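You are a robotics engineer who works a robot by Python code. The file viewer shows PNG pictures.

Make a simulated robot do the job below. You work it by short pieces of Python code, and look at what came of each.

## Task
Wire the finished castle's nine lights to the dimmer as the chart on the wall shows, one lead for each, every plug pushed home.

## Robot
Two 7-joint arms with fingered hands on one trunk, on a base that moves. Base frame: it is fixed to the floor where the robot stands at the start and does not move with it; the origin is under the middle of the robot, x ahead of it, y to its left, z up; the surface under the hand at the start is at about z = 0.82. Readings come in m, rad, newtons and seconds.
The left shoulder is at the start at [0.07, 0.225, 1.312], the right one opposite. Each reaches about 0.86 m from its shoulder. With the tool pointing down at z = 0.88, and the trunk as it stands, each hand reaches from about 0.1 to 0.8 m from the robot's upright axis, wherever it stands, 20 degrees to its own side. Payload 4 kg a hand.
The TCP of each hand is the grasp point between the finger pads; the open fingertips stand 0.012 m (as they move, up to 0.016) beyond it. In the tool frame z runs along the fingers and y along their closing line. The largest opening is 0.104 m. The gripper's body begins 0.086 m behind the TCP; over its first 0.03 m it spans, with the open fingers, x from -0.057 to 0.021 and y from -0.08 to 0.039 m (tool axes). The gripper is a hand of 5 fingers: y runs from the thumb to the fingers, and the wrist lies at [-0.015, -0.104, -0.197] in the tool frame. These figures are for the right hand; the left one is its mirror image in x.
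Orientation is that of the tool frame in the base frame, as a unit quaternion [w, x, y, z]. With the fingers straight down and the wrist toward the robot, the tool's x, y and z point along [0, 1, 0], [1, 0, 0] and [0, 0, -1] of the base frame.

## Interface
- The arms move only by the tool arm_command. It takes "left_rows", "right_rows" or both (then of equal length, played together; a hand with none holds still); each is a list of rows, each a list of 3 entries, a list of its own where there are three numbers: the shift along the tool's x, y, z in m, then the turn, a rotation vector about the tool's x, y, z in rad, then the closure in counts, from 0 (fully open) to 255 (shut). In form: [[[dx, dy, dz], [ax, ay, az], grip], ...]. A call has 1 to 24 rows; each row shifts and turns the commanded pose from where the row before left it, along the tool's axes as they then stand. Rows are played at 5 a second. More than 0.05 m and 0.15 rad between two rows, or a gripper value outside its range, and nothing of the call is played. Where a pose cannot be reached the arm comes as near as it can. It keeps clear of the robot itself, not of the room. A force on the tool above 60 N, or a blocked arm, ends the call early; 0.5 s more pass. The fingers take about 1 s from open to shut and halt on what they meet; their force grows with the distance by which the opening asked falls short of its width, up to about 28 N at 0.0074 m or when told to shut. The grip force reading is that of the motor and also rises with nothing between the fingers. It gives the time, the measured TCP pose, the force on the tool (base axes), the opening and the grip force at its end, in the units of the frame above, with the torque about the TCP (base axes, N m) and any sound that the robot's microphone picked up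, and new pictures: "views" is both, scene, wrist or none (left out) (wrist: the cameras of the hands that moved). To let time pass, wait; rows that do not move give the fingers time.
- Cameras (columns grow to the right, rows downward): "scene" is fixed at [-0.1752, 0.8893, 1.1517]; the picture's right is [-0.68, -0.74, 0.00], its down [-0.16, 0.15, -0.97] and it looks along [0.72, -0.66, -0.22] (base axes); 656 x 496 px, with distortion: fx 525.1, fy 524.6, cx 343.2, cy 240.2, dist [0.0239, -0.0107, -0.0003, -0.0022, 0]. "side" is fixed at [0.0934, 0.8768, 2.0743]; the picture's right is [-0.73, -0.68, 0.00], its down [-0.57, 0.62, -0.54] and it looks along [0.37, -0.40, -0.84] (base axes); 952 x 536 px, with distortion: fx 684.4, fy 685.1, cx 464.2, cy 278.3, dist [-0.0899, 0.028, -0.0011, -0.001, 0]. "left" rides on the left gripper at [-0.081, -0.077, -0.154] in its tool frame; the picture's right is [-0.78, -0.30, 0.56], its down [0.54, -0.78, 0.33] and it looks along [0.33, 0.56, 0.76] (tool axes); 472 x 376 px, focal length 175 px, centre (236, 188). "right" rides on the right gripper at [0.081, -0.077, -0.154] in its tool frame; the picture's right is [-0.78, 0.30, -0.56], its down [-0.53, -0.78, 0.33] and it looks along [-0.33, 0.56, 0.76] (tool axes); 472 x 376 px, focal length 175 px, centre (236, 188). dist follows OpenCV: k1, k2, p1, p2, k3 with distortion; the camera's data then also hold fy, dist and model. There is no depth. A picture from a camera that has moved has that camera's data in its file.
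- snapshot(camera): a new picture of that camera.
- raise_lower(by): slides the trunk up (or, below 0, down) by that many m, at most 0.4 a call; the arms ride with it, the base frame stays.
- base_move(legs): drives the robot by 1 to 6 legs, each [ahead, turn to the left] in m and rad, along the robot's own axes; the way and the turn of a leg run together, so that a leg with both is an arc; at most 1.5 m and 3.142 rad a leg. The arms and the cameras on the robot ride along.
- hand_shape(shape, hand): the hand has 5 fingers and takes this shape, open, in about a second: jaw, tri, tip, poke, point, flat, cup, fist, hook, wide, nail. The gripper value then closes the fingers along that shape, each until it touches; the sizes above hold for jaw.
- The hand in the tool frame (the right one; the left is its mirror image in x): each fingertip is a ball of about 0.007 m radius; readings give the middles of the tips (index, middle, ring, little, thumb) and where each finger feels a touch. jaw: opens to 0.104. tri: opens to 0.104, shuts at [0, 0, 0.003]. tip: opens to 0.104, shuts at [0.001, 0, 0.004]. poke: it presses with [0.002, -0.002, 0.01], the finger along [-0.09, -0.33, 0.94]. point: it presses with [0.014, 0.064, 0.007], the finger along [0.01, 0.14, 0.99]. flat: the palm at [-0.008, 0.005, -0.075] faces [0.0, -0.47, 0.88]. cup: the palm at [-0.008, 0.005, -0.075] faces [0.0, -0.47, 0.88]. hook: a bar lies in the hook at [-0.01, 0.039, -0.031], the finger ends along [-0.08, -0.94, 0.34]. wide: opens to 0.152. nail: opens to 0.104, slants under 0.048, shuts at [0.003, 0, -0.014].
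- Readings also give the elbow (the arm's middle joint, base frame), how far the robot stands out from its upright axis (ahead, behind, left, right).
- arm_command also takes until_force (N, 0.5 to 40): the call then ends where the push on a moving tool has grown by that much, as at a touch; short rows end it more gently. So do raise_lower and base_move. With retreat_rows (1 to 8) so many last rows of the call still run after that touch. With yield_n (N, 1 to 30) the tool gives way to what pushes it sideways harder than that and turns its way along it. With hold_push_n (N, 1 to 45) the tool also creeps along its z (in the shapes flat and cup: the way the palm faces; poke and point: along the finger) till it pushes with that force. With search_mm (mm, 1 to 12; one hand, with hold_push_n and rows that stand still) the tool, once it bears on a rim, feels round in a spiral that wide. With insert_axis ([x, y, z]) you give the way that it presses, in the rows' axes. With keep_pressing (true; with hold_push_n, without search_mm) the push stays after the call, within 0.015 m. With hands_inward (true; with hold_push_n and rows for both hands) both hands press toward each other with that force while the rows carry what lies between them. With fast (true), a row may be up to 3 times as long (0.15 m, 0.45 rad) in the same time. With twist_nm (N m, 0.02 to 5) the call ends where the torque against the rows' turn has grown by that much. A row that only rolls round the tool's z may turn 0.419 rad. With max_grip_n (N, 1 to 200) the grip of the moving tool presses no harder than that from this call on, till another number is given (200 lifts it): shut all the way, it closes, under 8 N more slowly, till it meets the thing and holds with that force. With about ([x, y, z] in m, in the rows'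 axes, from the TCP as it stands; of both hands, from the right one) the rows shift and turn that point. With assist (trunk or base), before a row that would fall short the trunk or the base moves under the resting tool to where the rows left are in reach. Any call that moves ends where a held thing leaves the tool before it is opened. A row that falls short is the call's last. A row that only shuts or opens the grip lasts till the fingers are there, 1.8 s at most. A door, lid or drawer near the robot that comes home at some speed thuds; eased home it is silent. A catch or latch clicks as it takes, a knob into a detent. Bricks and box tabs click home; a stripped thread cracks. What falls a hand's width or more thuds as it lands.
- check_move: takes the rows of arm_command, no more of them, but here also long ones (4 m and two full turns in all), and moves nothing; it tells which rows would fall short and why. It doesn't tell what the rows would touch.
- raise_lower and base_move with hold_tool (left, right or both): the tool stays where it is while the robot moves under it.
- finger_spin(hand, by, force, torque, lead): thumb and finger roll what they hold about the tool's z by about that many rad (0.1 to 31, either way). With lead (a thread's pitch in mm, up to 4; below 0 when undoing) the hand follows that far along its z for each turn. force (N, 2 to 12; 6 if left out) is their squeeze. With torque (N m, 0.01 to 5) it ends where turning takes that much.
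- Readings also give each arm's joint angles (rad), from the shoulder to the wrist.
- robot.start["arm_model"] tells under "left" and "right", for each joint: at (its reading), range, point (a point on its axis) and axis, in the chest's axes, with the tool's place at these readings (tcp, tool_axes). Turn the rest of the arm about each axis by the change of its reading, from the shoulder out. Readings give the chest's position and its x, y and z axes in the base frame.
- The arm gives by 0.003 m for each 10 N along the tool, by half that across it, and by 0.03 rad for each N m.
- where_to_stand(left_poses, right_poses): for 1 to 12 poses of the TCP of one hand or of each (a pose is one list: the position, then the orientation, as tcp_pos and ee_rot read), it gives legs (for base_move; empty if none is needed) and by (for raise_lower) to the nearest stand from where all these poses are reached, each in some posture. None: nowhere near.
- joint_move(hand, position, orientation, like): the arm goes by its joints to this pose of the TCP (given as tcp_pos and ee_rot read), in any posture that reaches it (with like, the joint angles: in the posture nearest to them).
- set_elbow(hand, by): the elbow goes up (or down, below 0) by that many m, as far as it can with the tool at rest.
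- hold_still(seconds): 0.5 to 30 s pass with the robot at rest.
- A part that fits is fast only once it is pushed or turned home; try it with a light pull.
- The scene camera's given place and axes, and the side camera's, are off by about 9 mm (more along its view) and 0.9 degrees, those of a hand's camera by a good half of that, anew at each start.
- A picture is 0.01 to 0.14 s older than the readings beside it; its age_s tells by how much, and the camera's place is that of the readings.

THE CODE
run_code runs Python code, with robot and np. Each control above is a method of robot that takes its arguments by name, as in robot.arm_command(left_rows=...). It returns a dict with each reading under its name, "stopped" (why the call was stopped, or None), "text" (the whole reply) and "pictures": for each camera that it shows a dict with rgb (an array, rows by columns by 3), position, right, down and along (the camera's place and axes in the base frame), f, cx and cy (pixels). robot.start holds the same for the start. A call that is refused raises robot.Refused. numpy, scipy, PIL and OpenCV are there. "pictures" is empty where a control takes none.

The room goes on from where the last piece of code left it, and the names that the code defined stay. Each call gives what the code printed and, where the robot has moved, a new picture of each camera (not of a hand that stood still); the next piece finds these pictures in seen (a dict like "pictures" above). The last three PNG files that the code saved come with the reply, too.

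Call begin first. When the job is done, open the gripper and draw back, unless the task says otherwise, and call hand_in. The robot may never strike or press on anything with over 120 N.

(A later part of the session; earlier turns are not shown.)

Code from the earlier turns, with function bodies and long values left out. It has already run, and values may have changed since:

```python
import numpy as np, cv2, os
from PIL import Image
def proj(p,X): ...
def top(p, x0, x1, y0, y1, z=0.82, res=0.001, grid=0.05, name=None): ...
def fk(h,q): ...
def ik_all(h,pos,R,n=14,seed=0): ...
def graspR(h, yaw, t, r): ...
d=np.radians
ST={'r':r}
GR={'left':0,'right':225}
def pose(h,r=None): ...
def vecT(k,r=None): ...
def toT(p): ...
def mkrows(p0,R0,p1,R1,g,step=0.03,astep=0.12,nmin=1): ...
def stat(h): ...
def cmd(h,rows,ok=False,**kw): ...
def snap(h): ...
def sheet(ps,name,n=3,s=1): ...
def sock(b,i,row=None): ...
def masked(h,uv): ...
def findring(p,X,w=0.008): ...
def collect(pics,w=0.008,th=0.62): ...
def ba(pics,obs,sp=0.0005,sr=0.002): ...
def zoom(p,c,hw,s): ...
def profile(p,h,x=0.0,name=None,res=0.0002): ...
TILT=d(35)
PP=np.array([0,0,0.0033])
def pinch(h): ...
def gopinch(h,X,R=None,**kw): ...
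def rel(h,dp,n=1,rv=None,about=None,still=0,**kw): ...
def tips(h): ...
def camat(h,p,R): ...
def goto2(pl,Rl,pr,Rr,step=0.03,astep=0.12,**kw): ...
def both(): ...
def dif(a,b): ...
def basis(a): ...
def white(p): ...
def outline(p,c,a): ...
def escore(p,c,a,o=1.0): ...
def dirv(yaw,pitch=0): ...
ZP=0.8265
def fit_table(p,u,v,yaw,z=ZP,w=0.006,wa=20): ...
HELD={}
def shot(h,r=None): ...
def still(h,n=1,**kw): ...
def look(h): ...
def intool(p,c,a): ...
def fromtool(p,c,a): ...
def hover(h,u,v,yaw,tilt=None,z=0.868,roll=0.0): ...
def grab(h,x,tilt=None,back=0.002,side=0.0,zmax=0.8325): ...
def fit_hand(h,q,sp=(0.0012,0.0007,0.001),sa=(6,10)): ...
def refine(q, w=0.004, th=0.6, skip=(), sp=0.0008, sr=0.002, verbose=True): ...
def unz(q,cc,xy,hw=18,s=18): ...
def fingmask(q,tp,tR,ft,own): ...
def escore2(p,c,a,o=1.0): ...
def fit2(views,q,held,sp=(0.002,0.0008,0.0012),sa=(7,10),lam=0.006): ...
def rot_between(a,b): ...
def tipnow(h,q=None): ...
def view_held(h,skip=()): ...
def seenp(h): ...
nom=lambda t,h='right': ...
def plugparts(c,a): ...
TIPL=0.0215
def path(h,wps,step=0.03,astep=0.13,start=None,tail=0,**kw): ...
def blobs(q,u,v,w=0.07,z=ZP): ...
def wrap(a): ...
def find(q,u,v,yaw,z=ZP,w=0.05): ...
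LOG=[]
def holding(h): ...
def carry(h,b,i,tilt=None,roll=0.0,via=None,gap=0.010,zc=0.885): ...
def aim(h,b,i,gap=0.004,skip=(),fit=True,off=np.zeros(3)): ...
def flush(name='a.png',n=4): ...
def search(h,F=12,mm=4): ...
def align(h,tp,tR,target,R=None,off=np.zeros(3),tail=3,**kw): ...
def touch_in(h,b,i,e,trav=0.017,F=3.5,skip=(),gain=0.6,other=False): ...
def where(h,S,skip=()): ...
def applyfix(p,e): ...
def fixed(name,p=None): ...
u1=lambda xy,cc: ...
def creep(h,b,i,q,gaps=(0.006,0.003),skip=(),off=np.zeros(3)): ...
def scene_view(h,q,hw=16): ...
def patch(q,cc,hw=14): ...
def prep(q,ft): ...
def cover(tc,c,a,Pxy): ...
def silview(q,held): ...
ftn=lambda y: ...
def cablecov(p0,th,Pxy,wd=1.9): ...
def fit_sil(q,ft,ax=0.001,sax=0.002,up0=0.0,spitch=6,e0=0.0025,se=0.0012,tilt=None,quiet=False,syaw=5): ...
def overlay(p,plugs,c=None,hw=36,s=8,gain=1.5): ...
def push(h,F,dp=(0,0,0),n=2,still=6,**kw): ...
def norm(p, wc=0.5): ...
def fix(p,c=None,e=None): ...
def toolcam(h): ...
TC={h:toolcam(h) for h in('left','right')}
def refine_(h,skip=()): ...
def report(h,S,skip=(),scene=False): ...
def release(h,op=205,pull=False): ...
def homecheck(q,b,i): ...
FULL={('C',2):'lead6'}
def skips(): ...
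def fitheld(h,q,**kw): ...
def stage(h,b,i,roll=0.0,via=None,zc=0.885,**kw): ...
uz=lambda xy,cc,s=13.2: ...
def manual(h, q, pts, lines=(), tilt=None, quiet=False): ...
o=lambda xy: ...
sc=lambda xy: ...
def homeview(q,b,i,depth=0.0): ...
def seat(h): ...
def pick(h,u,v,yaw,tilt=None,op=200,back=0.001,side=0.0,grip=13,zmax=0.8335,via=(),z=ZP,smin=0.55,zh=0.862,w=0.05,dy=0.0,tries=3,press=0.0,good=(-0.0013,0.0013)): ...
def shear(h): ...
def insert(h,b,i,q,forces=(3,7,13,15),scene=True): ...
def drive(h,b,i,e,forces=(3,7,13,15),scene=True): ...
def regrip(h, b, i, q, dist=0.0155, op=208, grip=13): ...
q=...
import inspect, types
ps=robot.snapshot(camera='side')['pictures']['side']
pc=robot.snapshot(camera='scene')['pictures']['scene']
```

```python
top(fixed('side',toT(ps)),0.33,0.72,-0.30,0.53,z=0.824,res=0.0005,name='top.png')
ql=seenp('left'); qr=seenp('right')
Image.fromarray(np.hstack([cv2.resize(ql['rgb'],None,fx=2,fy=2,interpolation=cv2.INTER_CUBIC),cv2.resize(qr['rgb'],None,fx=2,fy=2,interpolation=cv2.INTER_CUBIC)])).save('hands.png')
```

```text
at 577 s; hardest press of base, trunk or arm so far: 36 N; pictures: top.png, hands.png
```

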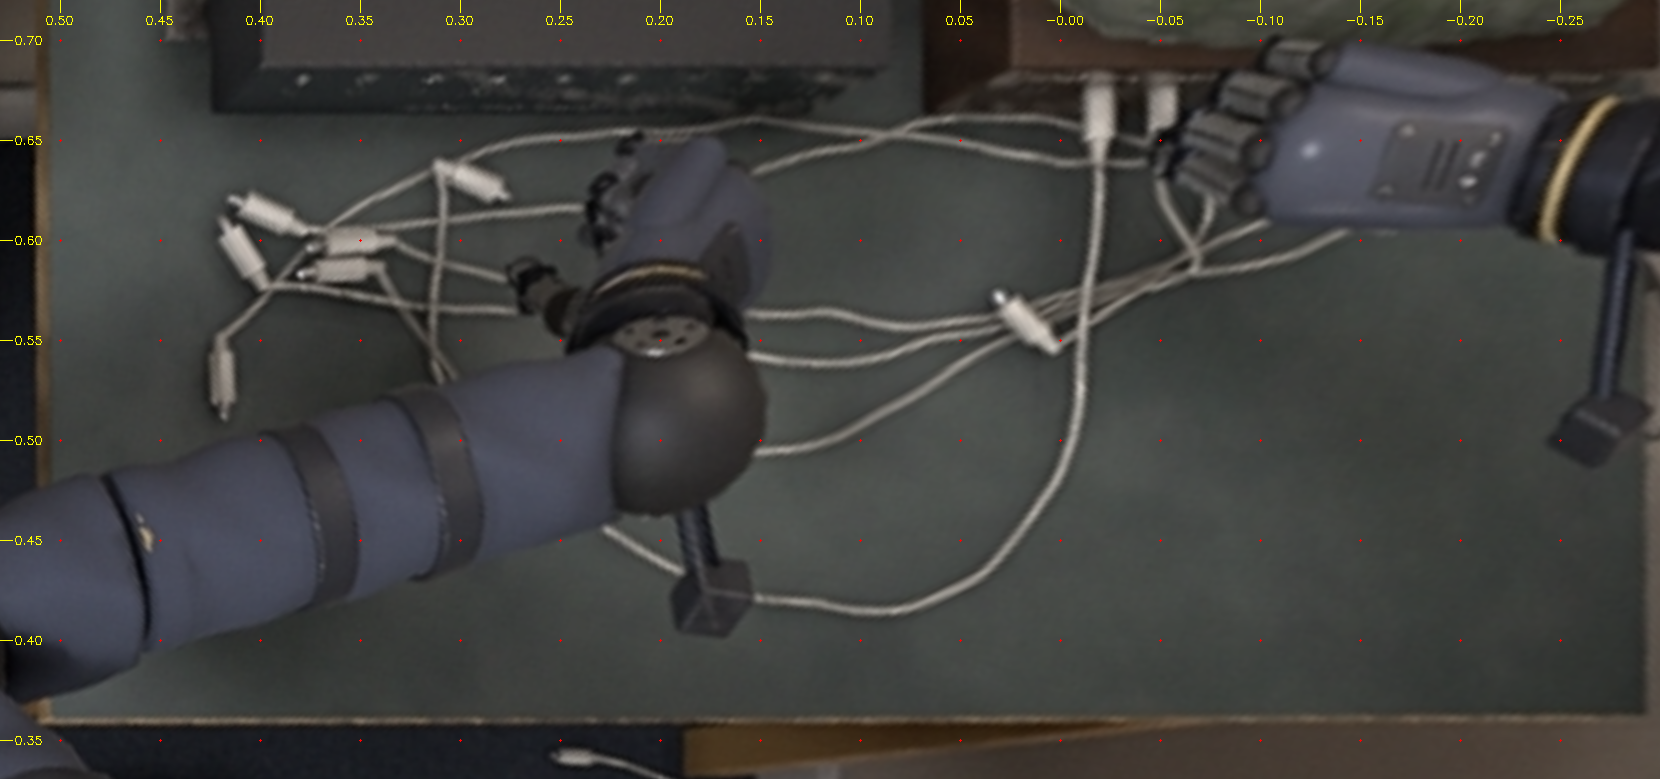

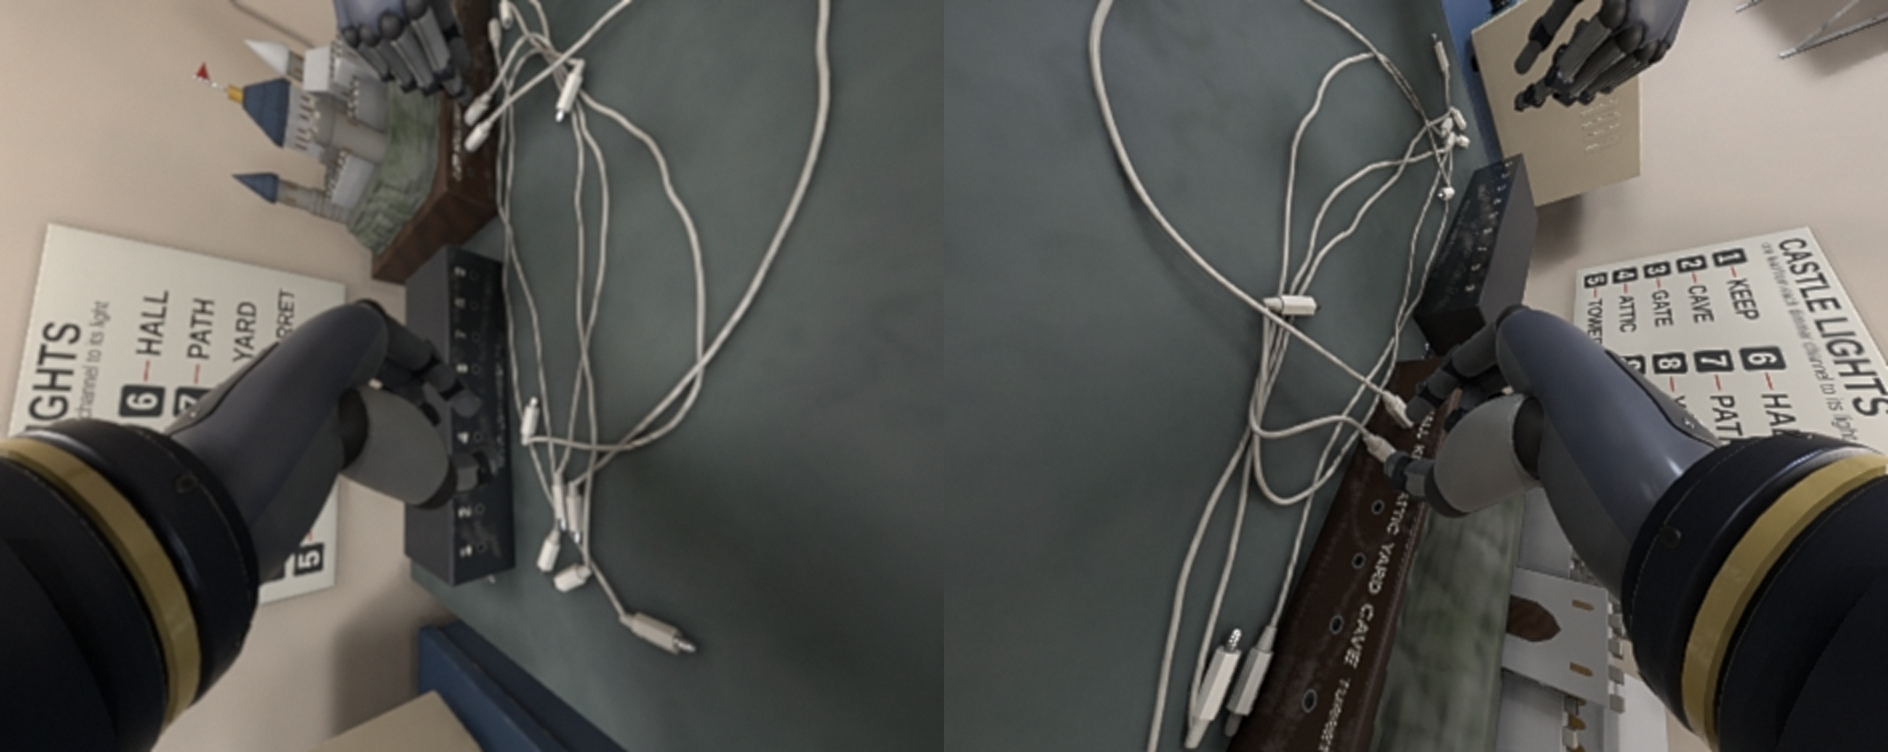

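```python
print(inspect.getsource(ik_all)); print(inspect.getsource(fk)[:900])
def chk(h,X,R,frm=None):
    p,R0=pose(h); rows=mkrows(p,R0,np.array(X)-R@PP,R,GR[h],step=0.1,astep=0.4)
    r=robot.check_move(**{h+'_rows':rows}); return r['text']
for yaw in (150,175):
    print(yaw,chk('left',(0.533,0.418,0.83),graspR('left',d(yaw),TILT,0)))
im=top(ql,0.50,0.66,0.25,0.46,z=ZP,res=0.0003,grid=0.02); im2=top(fixed('scene',toT(pc)),0.50,0.66,0.25,0.46,z=ZP,res=0.0003,grid=0.02)
Image.fromarray(np.hstack([im,im2])).save('a.png')
print(ST['r']['left_joints'] if 'left_joints' in ST['r'] else ST['r'].keys())
```

```text
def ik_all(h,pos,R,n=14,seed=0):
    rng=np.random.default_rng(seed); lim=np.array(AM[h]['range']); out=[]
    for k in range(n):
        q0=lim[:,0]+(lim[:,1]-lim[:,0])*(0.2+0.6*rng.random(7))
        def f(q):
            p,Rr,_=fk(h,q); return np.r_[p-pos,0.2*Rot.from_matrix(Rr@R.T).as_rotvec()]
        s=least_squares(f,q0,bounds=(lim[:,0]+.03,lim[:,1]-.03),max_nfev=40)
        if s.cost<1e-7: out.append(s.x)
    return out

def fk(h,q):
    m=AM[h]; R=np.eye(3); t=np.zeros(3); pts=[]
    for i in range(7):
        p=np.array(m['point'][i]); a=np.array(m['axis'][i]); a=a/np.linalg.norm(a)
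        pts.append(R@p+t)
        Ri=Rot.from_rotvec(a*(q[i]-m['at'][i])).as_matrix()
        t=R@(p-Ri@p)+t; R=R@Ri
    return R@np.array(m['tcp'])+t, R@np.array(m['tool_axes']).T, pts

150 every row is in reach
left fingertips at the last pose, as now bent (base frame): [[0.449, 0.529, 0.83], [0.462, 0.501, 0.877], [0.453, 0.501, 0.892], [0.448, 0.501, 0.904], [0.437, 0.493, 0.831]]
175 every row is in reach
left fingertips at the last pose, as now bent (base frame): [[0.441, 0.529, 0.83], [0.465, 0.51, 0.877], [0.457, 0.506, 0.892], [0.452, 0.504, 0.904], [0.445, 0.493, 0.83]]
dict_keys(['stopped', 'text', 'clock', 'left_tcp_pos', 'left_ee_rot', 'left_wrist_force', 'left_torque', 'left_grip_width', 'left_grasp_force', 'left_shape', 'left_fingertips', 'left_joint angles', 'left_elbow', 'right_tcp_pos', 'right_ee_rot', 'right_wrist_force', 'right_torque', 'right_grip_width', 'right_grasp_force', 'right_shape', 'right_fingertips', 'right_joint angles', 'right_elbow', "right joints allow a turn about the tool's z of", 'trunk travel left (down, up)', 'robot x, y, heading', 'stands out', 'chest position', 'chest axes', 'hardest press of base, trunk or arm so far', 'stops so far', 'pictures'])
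at 582 s; hardest press of base, trunk or arm so far: 36 N; pictures: scene, side, a.png
```

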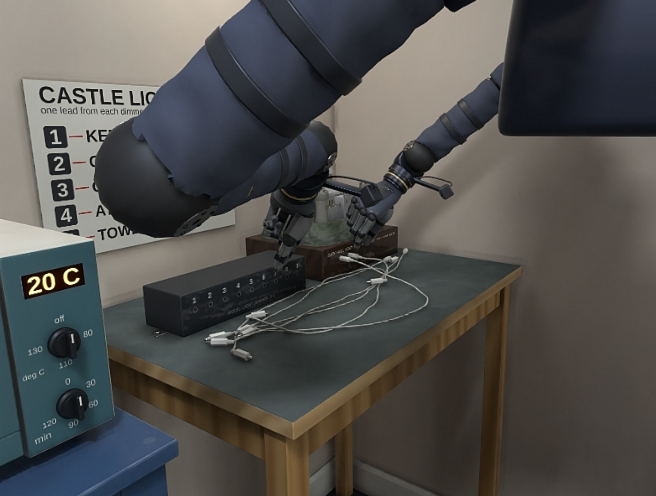

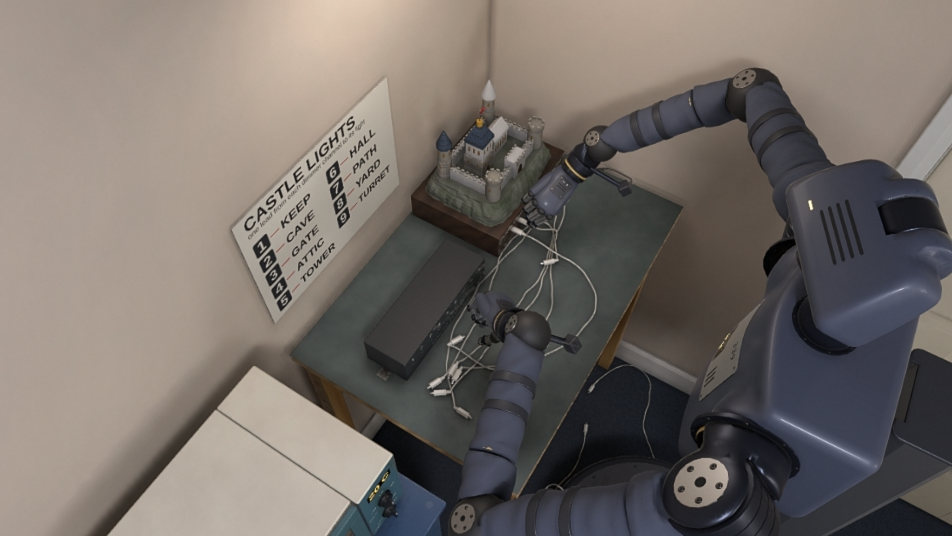

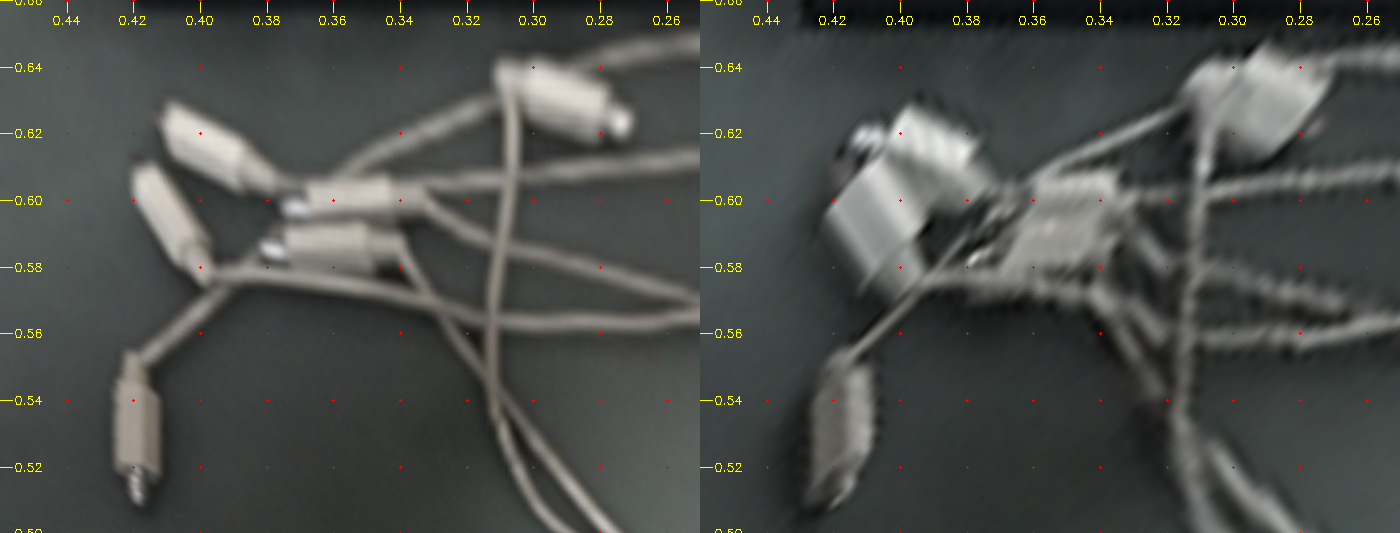

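```python
def G(h,yaw,roll=0,tilt=None): return graspR(h,d(yaw),TILT if tilt is None else tilt,d(roll))
h='left'
try:
    ok=pick(h,0.596,0.409,d(33),op=206,back=0.004,via=[((0.57,0.38,0.90),G(h,33))])
    if ok:
        e=seat(h)
        q=stage(h,'D',7,via=[((0.53,0.39,0.875),G(h,40)),((0.48,0.30,0.88),G(h,30)),((0.53,0.225,0.88),G(h,10))],ax=0.001,sax=0.0015,spitch=3,e0=1.6*e,se=0.0009)
        if q is not None: scene_view(h,q)
finally: flush()
```

```text
t 588.3 found [0.5953 0.4098] 37.3 0.78
  low [0.5921 0.4102] 40.2 0.68
STOPPED left stopped in row 7 (left hand): the force on the tool changed by as much as was asked; the commanded pose now lies on the row's line, as far along as the tool got
  touch [0.5899 0.4068 0.8294]
  tips [ 0.0005  0.0177  0.0044 -0.0002 -0.0186  0.002 ] w 0.0204 gf 0.0 touch [[-0.0026, 0.0185, 0.0137], None, None, None, None] F [ 0.5 -0.1  1.1]
  tips [-0.001   0.0094  0.0038 -0.0011 -0.0132  0.0027] w 0.0067 gf 5.8 touch [[-0.0018, 0.0058, 0.0061], None, None, None, [-0.0008, -0.0072, 0.0044]] F [0.5 0.2 1.3]
  seat 1.8
  tips [-0.0003  0.0099  0.0039  0.0008 -0.0097  0.002 ] w 0.0068 gf 12.5 touch [[-0.0015, 0.0057, 0.0053], None, None, None, [-0.0009, -0.0047, 0.0039]] F [ 0.8 -0.9  2.9]
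  seat 1.1
  tips [-0.0003  0.0099  0.0039  0.0004 -0.0096  0.0029] w 0.0052 gf 6.3 touch [[-0.0022, 0.0043, 0.0055], None, None, None, [-0.0028, -0.005, 0.0051]] F [ 0.2 -1.3 -0.4]
rings [('D', 3), ('D', 4), ('D', 5)] shift mm [ 0.6 -0.1  0.7] res 0.18
  sil: ax 1.1 e 2.7 yaw 4.8 noseup 0.4 score 113 fg/bg [50. 13.]
t 603.5 tip-sock [-8.7 -2.1  0. ]
rings [('D', 3), ('D', 4), ('D', 5)] shift mm [ 0.5 -0.8  0.2] res 0.13
  sil: ax 1.0 e 2.5 yaw 5.6 noseup -0.7 score 112 fg/bg [45. 12.]
t 605.1 tip-sock [-2.6 -0.4 -1.4] axis [ 1.    -0.019 -0.016]
  tips [-0.0003  0.0099  0.0039  0.0004 -0.0096  0.0029] w 0.0053 gf 5.8 touch [[-0.0014, 0.0054, 0.0059], None, None, None, [-0.0029, -0.0053, 0.0054]] F [-0.1 -0.3 -1.2]
at 607 s; hardest press of base, trunk or arm so far: 36 N; pictures: scene, left, side, a.png
```

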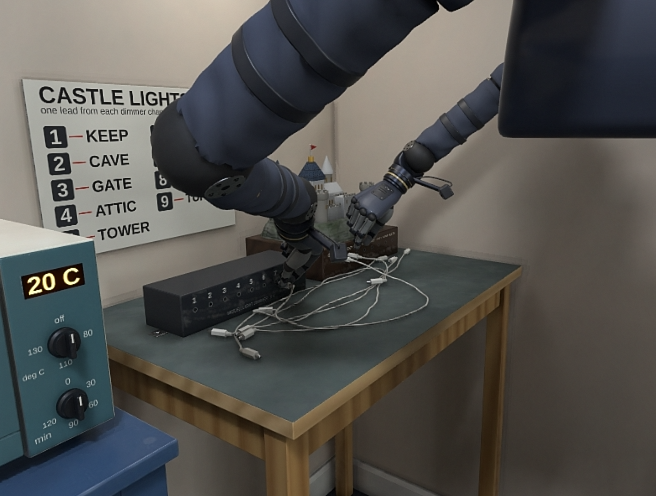

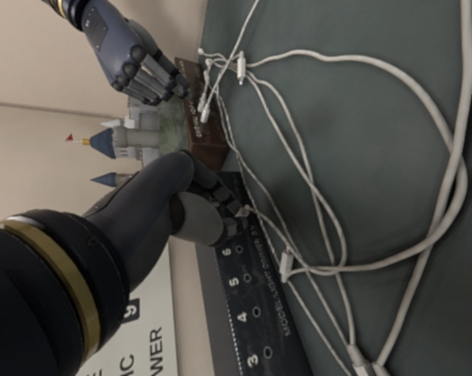

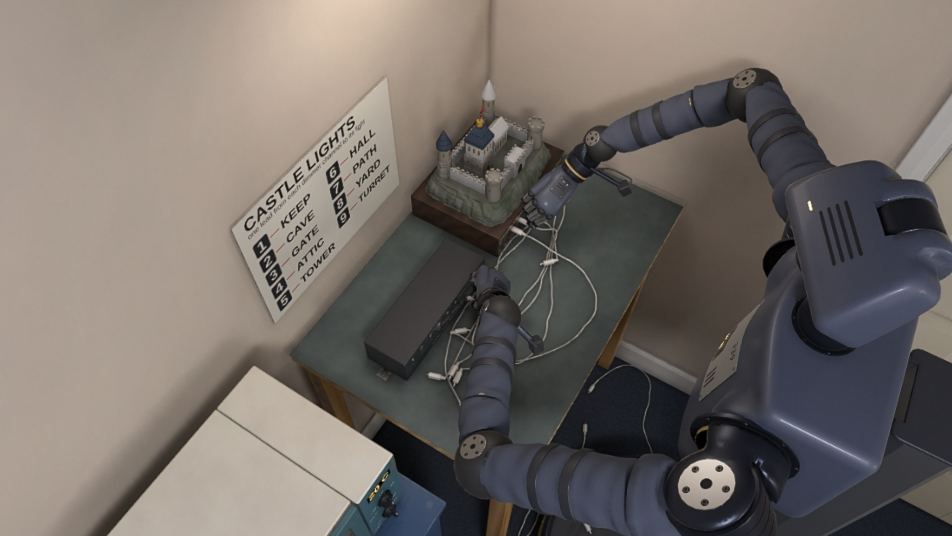

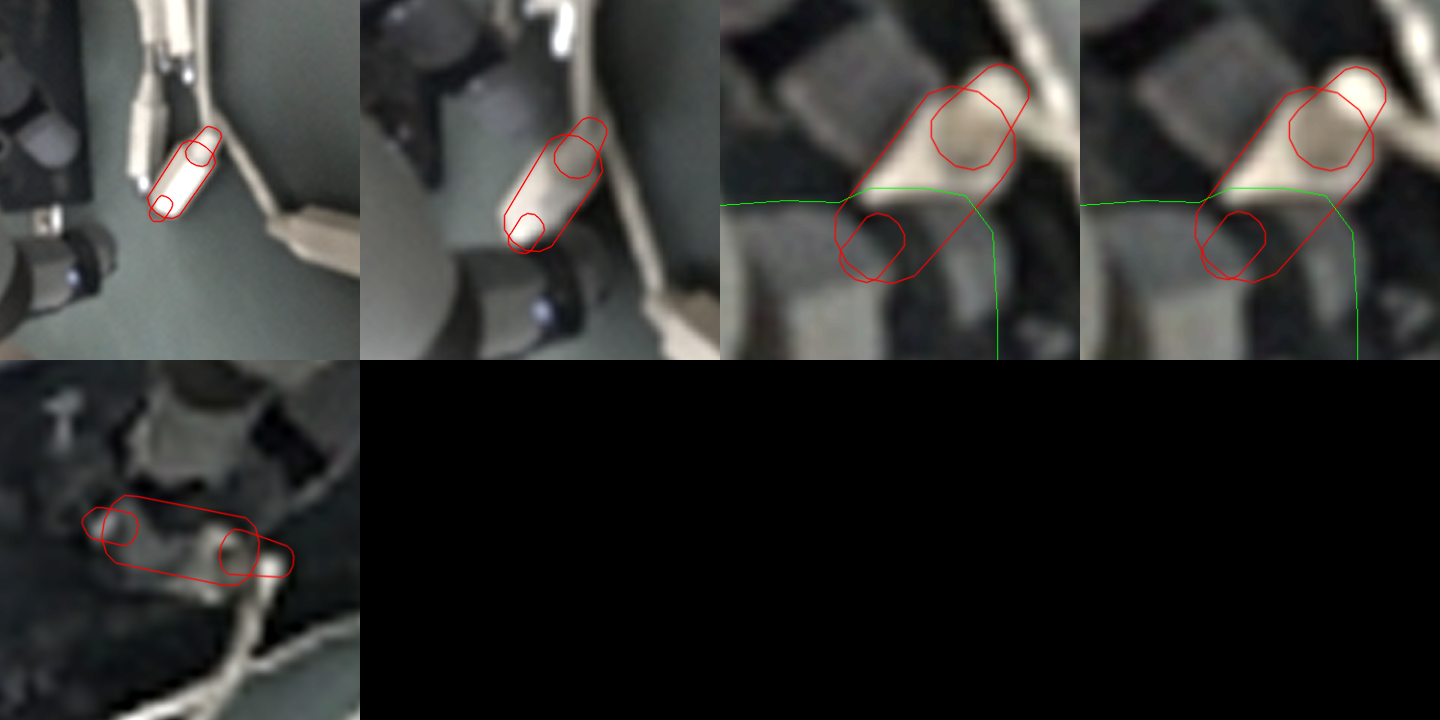

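```python
qs=fixed('scene'); S=sock('D',7); c=proj(qs,S-[0.015,0,0]); print(c)
tips('left')
```

```text
[281.6869 281.6213]
  tips [-0.0003  0.0099  0.0039  0.0004 -0.0096  0.0029] w 0.0053 gf 5.8 touch [[-0.0014, 0.0054, 0.0059], None, None, None, [-0.0029, -0.0053, 0.0054]] F [-0.1 -0.3 -1.2]
at 607 s; hardest press of base, trunk or arm so far: 36 N; pictures: none, as the robot has not moved
```

```python
def bigview(cams,X,hw=20,s=18,gain=2.5,marks=(),plugs=(),name='a.png'):
    ims=[]
    for cam in cams:
        c=np.round(proj(cam,X)); im,f=zoom(cam,c,hw,s); im=(255*np.clip(im/255.*gain,0,1)**0.8).astype(np.uint8).copy()
        for m in marks:
            uv=f(proj(cam,m)); cv2.drawMarker(im,tuple(int(v) for v in uv),(0,255,0),cv2.MARKER_CROSS,10,1)
        for cc,a in plugs:
            for st in (-0.0223,-0.0123,0,0.0123,TIPL):
                uv=f(proj(cam,cc+a*st)); cv2.circle(im,tuple(int(v) for v in uv),3,(255,0,0),-1)
        for k in range(-hw,hw,5):
            cv2.putText(im,str(int(c[0]+k)),(int((k+hw)*s),12),0,0.4,(255,255,0),1); cv2.putText(im,str(int(c[1]+k)),(0,int((k+hw)*s)+4),0,0.4,(255,255,0),1)
        ims.append(im)
    Image.fromarray(np.hstack(ims)).save(name)
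ql=refine(seenp('left'),skip=skips()+[('D',7)],sp=0.0006,sr=0.001)
bigview([qs,ql],S-[0.018,0,0],marks=[sock('D',i) for i in (5,6,7,8)],plugs=[fromtool(ql,*HELD['left'])])
```

```text
rings [('D', 3), ('D', 4), ('D', 5)] shift mm [ 0.5 -0.3  0.3] res 0.11
at 607 s; hardest press of base, trunk or arm so far: 36 N; pictures: a.png
```

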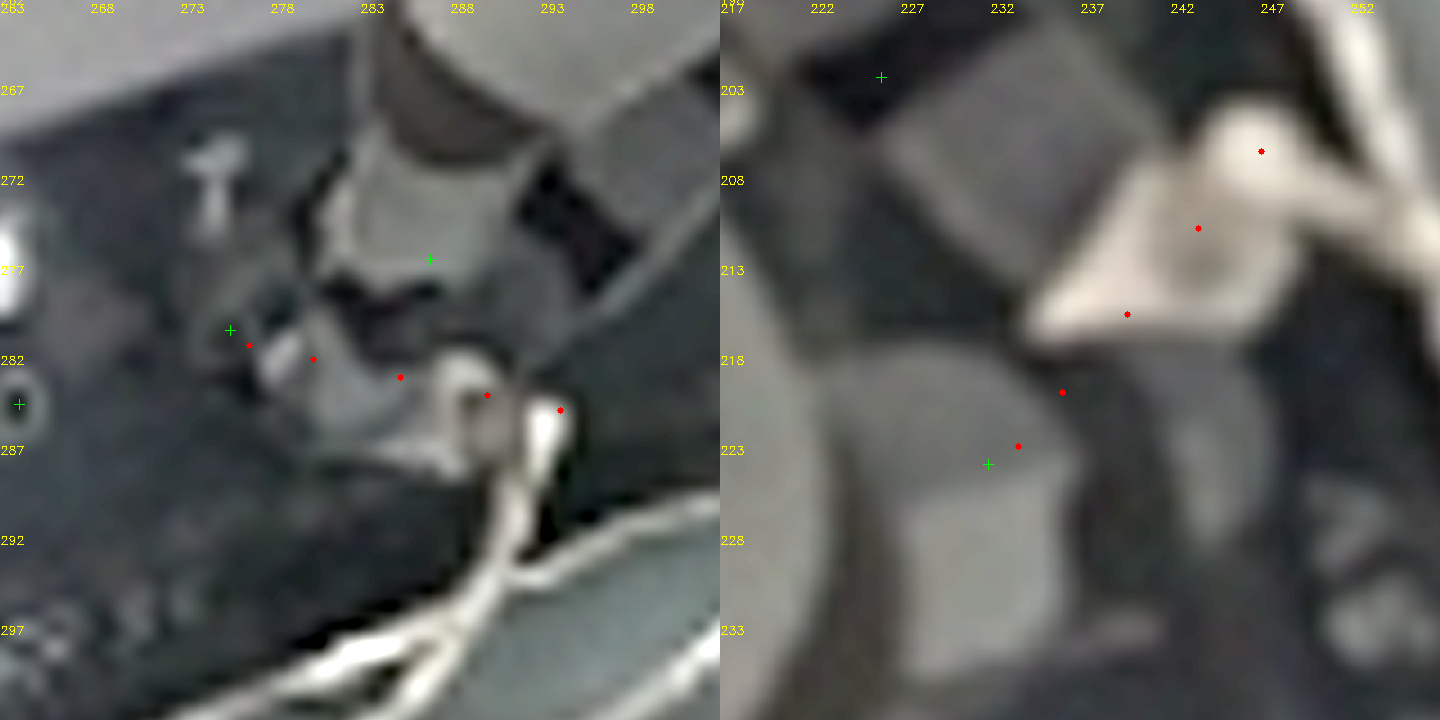

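```python
h='left'
try:
    manual(h,ql,[(qs,(289.2,285.0),-0.0123,0.5),(qs,(277.2,282.2),TIPL-0.001,0.6),(qs,(292.6,285.3),-0.0223,0.8),(ql,(243.3,211.2),-0.0123,0.5),(ql,(246.3,206.4),-0.0223,0.5)],lines=[(ql,(236.0,211.5))])
    print(np.round((tipnow(h,ql)-S)*1000,1))
    sn,q,e=insert(h,'D',7,ql,forces=(3,5))
finally: flush()
```

```text
manual: c-pinch [ 4.4 -1.1 -4.6] yaw/pitch [-2.6 -2.6] res [ 0.2 -1.4 -0.5 -0.3  0.8 -0.4 -0.  -0.8  0.5  0.9  0.7  0.9]
[ 0.6 -2.3 -3.8]
  pre [-1.  -0.3 -0. ]
STOPPED left stopped in row 7 (left hand): the held thing left the tool; the commanded pose is now the measured one
  tips [-0.0028  0.0057  0.005   0.0002 -0.0073  0.0041] w 0.0 gf 9.4 touch None F [ 0.2  0.2 -0.1]
  mean F [-1.359  -0.0235  0.12  ]
t 615.8 tip-sock [3.7 0.4 0.2] pinch-sock [-22.1   2.5   5.9]
PLUG SHIFTED None -0.003
at 617 s; hardest press of base, trunk or arm so far: 36 N; pictures: scene, left, side, a.png
```

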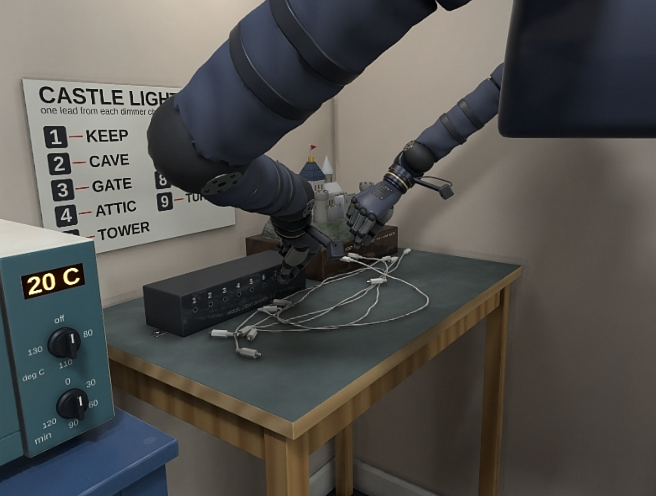

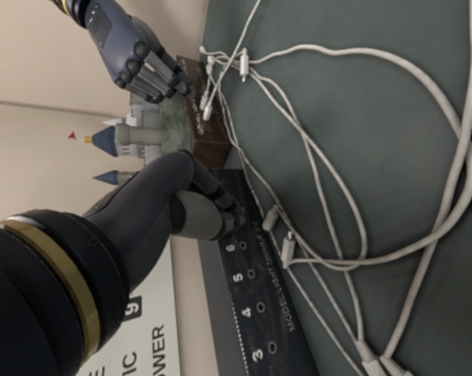

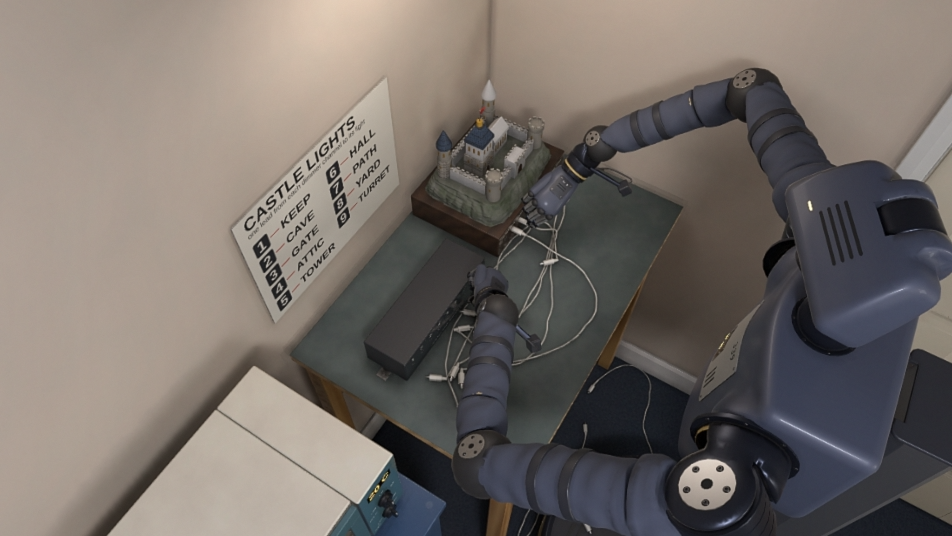

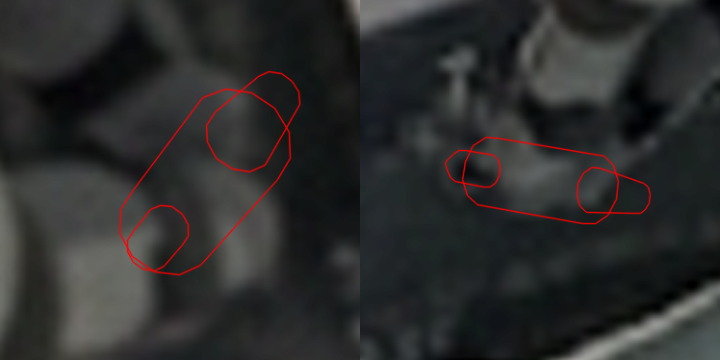

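```python
h='left'; GR[h]=200
X=pinch(h)
path(h,[(X+[-0.02,0,0.02],None),((0.57,0.33,0.915),G(h,30))],tail=1,views='wrist')
q=fix(shot(h)); top(q,0.46,0.68,0.12,0.47,z=ZP,res=0.0003,grid=0.02,name='a.png'); stat(h)
```

```text
left p [0.5704 0.33   0.918 ] F [-0.5 -0.  -0.1] w 0.0212 gf 0.0 elb [0.338 0.664 1.097] q [ 0.78  0.45 -1.4   1.86  0.1  -1.11  0.25]
at 624 s; hardest press of base, trunk or arm so far: 36 N; pictures: scene, left, side, a.png
```

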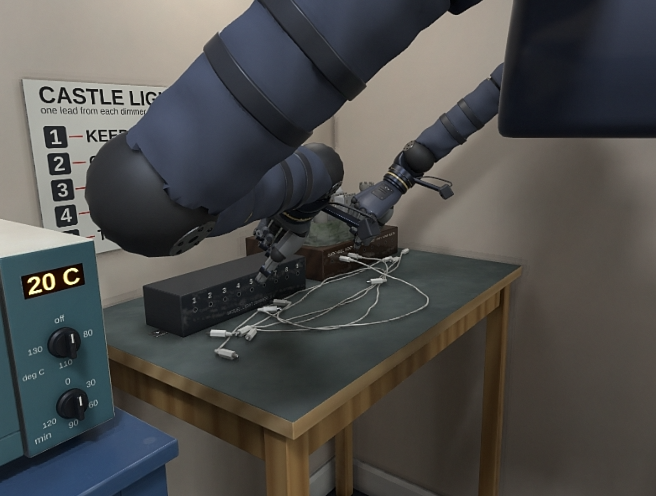

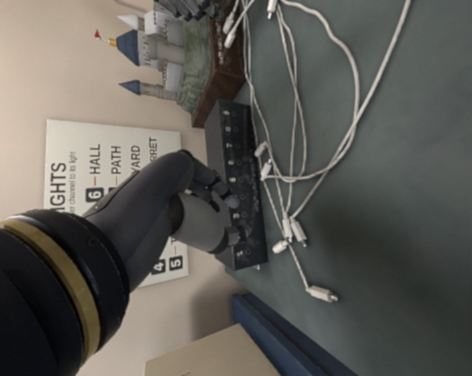

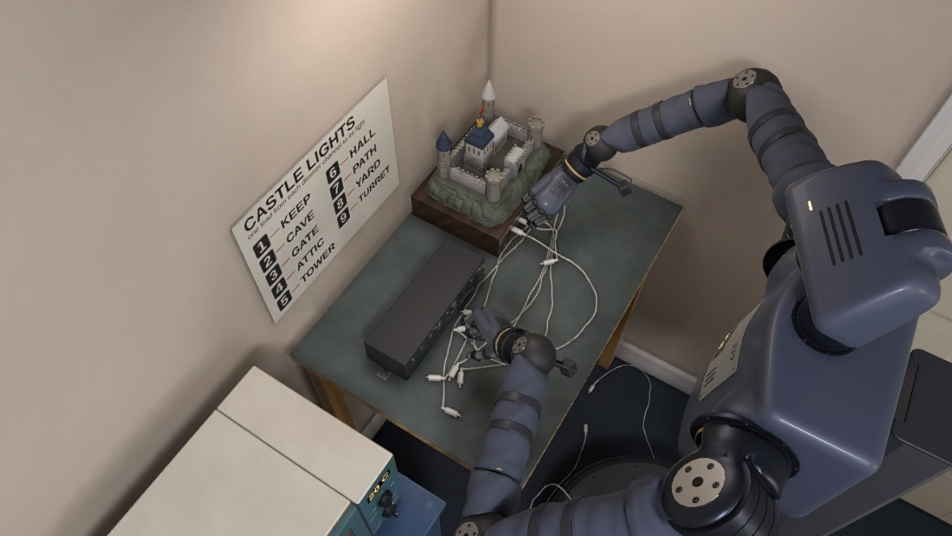

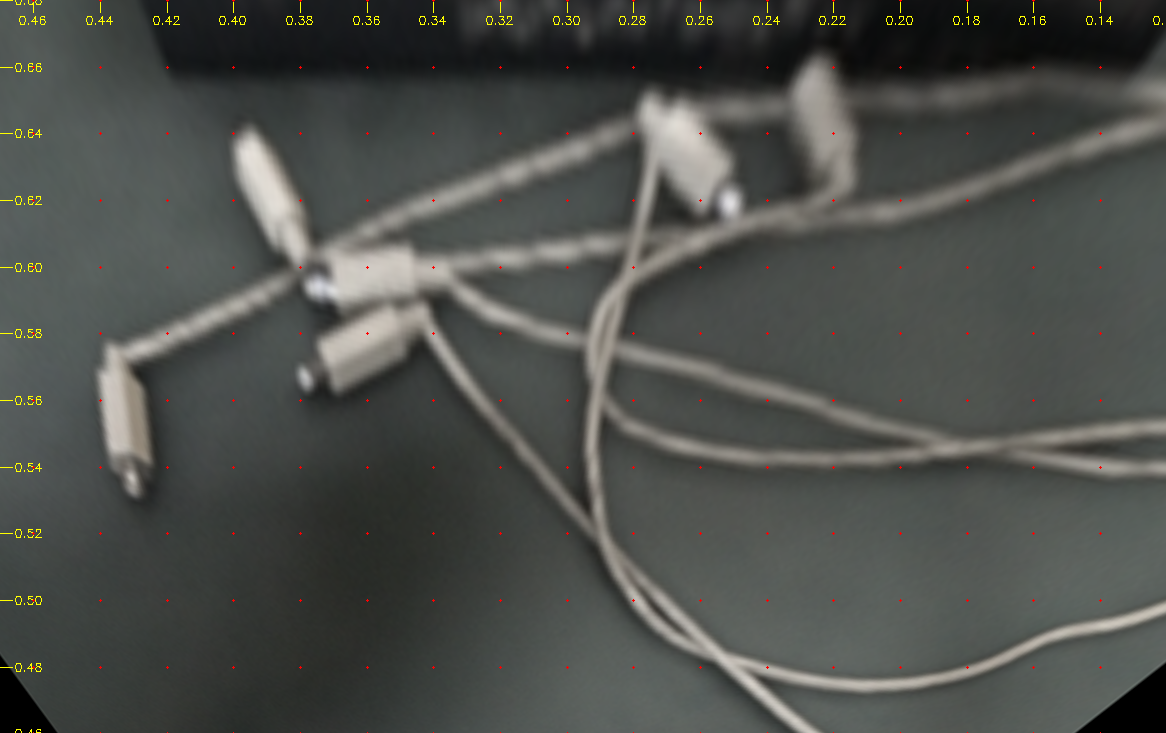

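```python
def locate(h,u,v,yaw,z=ZP,w=0.05,first=True,via=(),dy=0.0,smin=0.5):
    if first:
        path(h,list(via)+[((u,v,0.862),graspR(h,yaw+dy,d(35),0))],tail=1,views='wrist')
        q=fix(shot(h)); x,s=find(q,u,v,yaw,z,w); print('t',ST['r']['clock'],'found',x[:2],round(np.degrees(x[2]),1),round(s,2))
        if s<smin or abs(wrap(x[2]-yaw))>d(50): LOG.append(overlay(q,[(np.r_[x[:2],z],dirv(x[2]))],hw=45,s=4)); print('NOT FOUND'); return None,q
    else: x=np.array([u,v,yaw])
    path(h,[(np.r_[x[:2],0.8465]-dirv(x[2])*0.003,graspR(h,x[2]+dy,d(35),0))],tail=1,views='wrist')
    q=fix(shot(h)); x2,s=fit_table(q,x[0],x[1],x[2],z=z,w=0.005,wa=15); print('  low',x2[:2],round(np.degrees(x2[2]),1),round(s,2))
    if s>0.45: x=x2
    LOG.append(overlay(q,[(np.r_[x[:2],z],dirv(x[2]))],hw=36,s=5))
    return x,q
def down(h,F,n,**kw):
    R=pose(h)[1]; return cmd(h,[[[0,0,0],[0,0,0],GR[h]]]*n,hold_push_n=F,insert_axis=(R.T@[0,0,-1.]).tolist(),ok=True,**kw)
def trial(h,x,q,tilt,roll,F,back=0.003,grip=13,op=206):
    R=graspR(h,x[2],d(tilt),d(roll)); X=np.r_[x[:2],0]-dirv(x[2])*back
    path(h,[(X+[0,0,0.8385],R,0.005)],start=(q['tp'],q['tR']))
    path(h,[(X+[0,0,0.824],R,0.003)],until_force=3,ok=True); print('== tilt',tilt,'roll',roll,'F',F,'touch',pinch(h)); tips(h)
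    if F: down(h,F,4); print('  pushed',pinch(h)); tips(h)
    GR[h]=255
    if F: down(h,F,4,max_grip_n=grip)
    else: still(h,4,max_grip_n=grip,ok=True)
    tips(h); print('  closed',pinch(h),seat(h))
    rel(h,(0,0,0.008),n=2,still=4,ok=True,views='wrist'); tips(h); print('  lifted seat',seat(h))
    q=fix(shot(h)); LOG.append(overlay(q,[],c=proj(TC[h],PP),hw=20,s=9,gain=1.5))
    rel(h,(0,0,-0.0065),n=2,ok=True); GR[h]=op; still(h,2,ok=True)
h='left'; GR[h]=206
print(graspR(h,0,d(35),d(-5))[:,1])
try:
    x,q=locate(h,0.624,0.391,d(25))
    if x is not None:
        trial(h,x,q,35,-5,0)
        x,q=locate(h,*x,first=False); trial(h,x,q,50,-5,0)
        x,q=locate(h,*x,first=False); trial(h,x,q,35,-3,6)
finally: flush()
```

```text
[ 0.     -0.9962  0.0872]
t 630.6 found [0.6216 0.3892] 30.0 0.85
  low [0.6224 0.3896] 30.4 0.82
STOPPED left stopped in row 5 (left hand): the force on the tool changed by as much as was asked; the commanded pose now lies on the row's line, as far along as the tool got
== tilt 35 roll -5 F 0 touch [0.6202 0.3877 0.8312]
  tips [-0.0014  0.017   0.0042 -0.0002 -0.0176  0.0035] w 0.02 gf 0.1 touch [None, None, None, None, [-0.0031, -0.0203, 0.0117]] F [-0.4 -0.2  1. ]
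  tips [-0.0006  0.01    0.0044  0.     -0.0094  0.0021] w 0.0055 gf 13.0 touch [[-0.0022, 0.0057, 0.0046], None, None, None, [-0.0009, -0.0034, 0.0041]] F [-0.2 -0.7  0.9]
  closed [0.6202 0.3875 0.8314] 0.0008499999999999996
  tips [-0.0006  0.01    0.0044  0.     -0.0094  0.0021] w 0.0056 gf 13.4 touch [[-0.0017, 0.006, 0.0059], None, None, None, [-0.0014, -0.004, 0.0049]] F [ 0.1 -0.7  0.1]
  lifted seat 0.0019000000000000002
  low [0.627  0.3904] 27.0 0.78
STOPPED left stopped in row 5 (left hand): the force on the tool changed by as much as was asked; the commanded pose now lies on the row's line, as far along as the tool got
== tilt 50 roll -5 F 0 touch [0.6242 0.3907 0.8285]
  tips [-0.001   0.0171  0.0039  0.001  -0.0162  0.0026] w 0.0187 gf 0.2 touch [None, None, None, None, [-0.0024, -0.0206, 0.0126]] F [ 0.8 -0.1  2.4]
  tips [-0.0013  0.0099  0.0036  0.0017 -0.0127  0.0024] w 0.0085 gf 6.5 touch [[-0.001, 0.005, 0.0028], None, None, None, [0.0011, -0.0082, 0.0051]] F [-0.9  0.2  0.4]
  closed [0.6235 0.3893 0.8283] 0.0004500000000000003
  tips [-0.0013  0.0099  0.0036  0.0011 -0.0136  0.0024] w 0.0076 gf 6.2 touch [[-0.0009, 0.0046, 0.0037], None, None, None, [0.0008, -0.0073, 0.0041]] F [ 0.2  0.4 -0.2]
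  lifted seat 0.0004000000000000002
  low [0.6275 0.3924] 35.0 0.73
STOPPED left stopped in row 5 (left hand): the force on the tool changed by as much as was asked; the commanded pose now lies on the row's line, as far along as the tool got
== tilt 35 roll -3 F 6 touch [0.626  0.3898 0.83  ]
  tips [-0.0002  0.0176  0.0039  0.0002 -0.0189  0.0025] w 0.0197 gf 0.1 touch [None, None, None, None, [-0.0028, -0.0215, 0.0123]] F [-0.2 -0.6  0.4]
  pushed [0.6249 0.3897 0.8297]
  tips [-0.0002  0.0176  0.0039  0.0009 -0.0189  0.0033] w 0.0203 gf 0.0 touch [None, None, None, None, [-0.0023, -0.0203, 0.0121]] F [-0.6  0.4  5.9]
  tips [-0.0079  0.007   0.0037  0.0051 -0.0088  0.002 ] w 0.0045 gf 13.2 touch [[-0.0095, 0.005, 0.0078], None, None, None, [0.0008, -0.0043, 0.0025]] F [ 4.3  0.1 13.1]
  closed [0.6291 0.3887 0.833 ] 0.00165
  tips [-0.0007  0.0096  0.0042  0.0046 -0.0122  0.0033] w 0.0043 gf 5.9 touch [[0.0001, 0.0058, 0.0051], None, None, None, [0.0024, -0.0069, 0.0036]] F [-0.   0.3 -0.4]
  lifted seat 0.0008499999999999996
at 670 s; hardest press of base, trunk or arm so far: 36 N; pictures: scene, left, side, a.png
```

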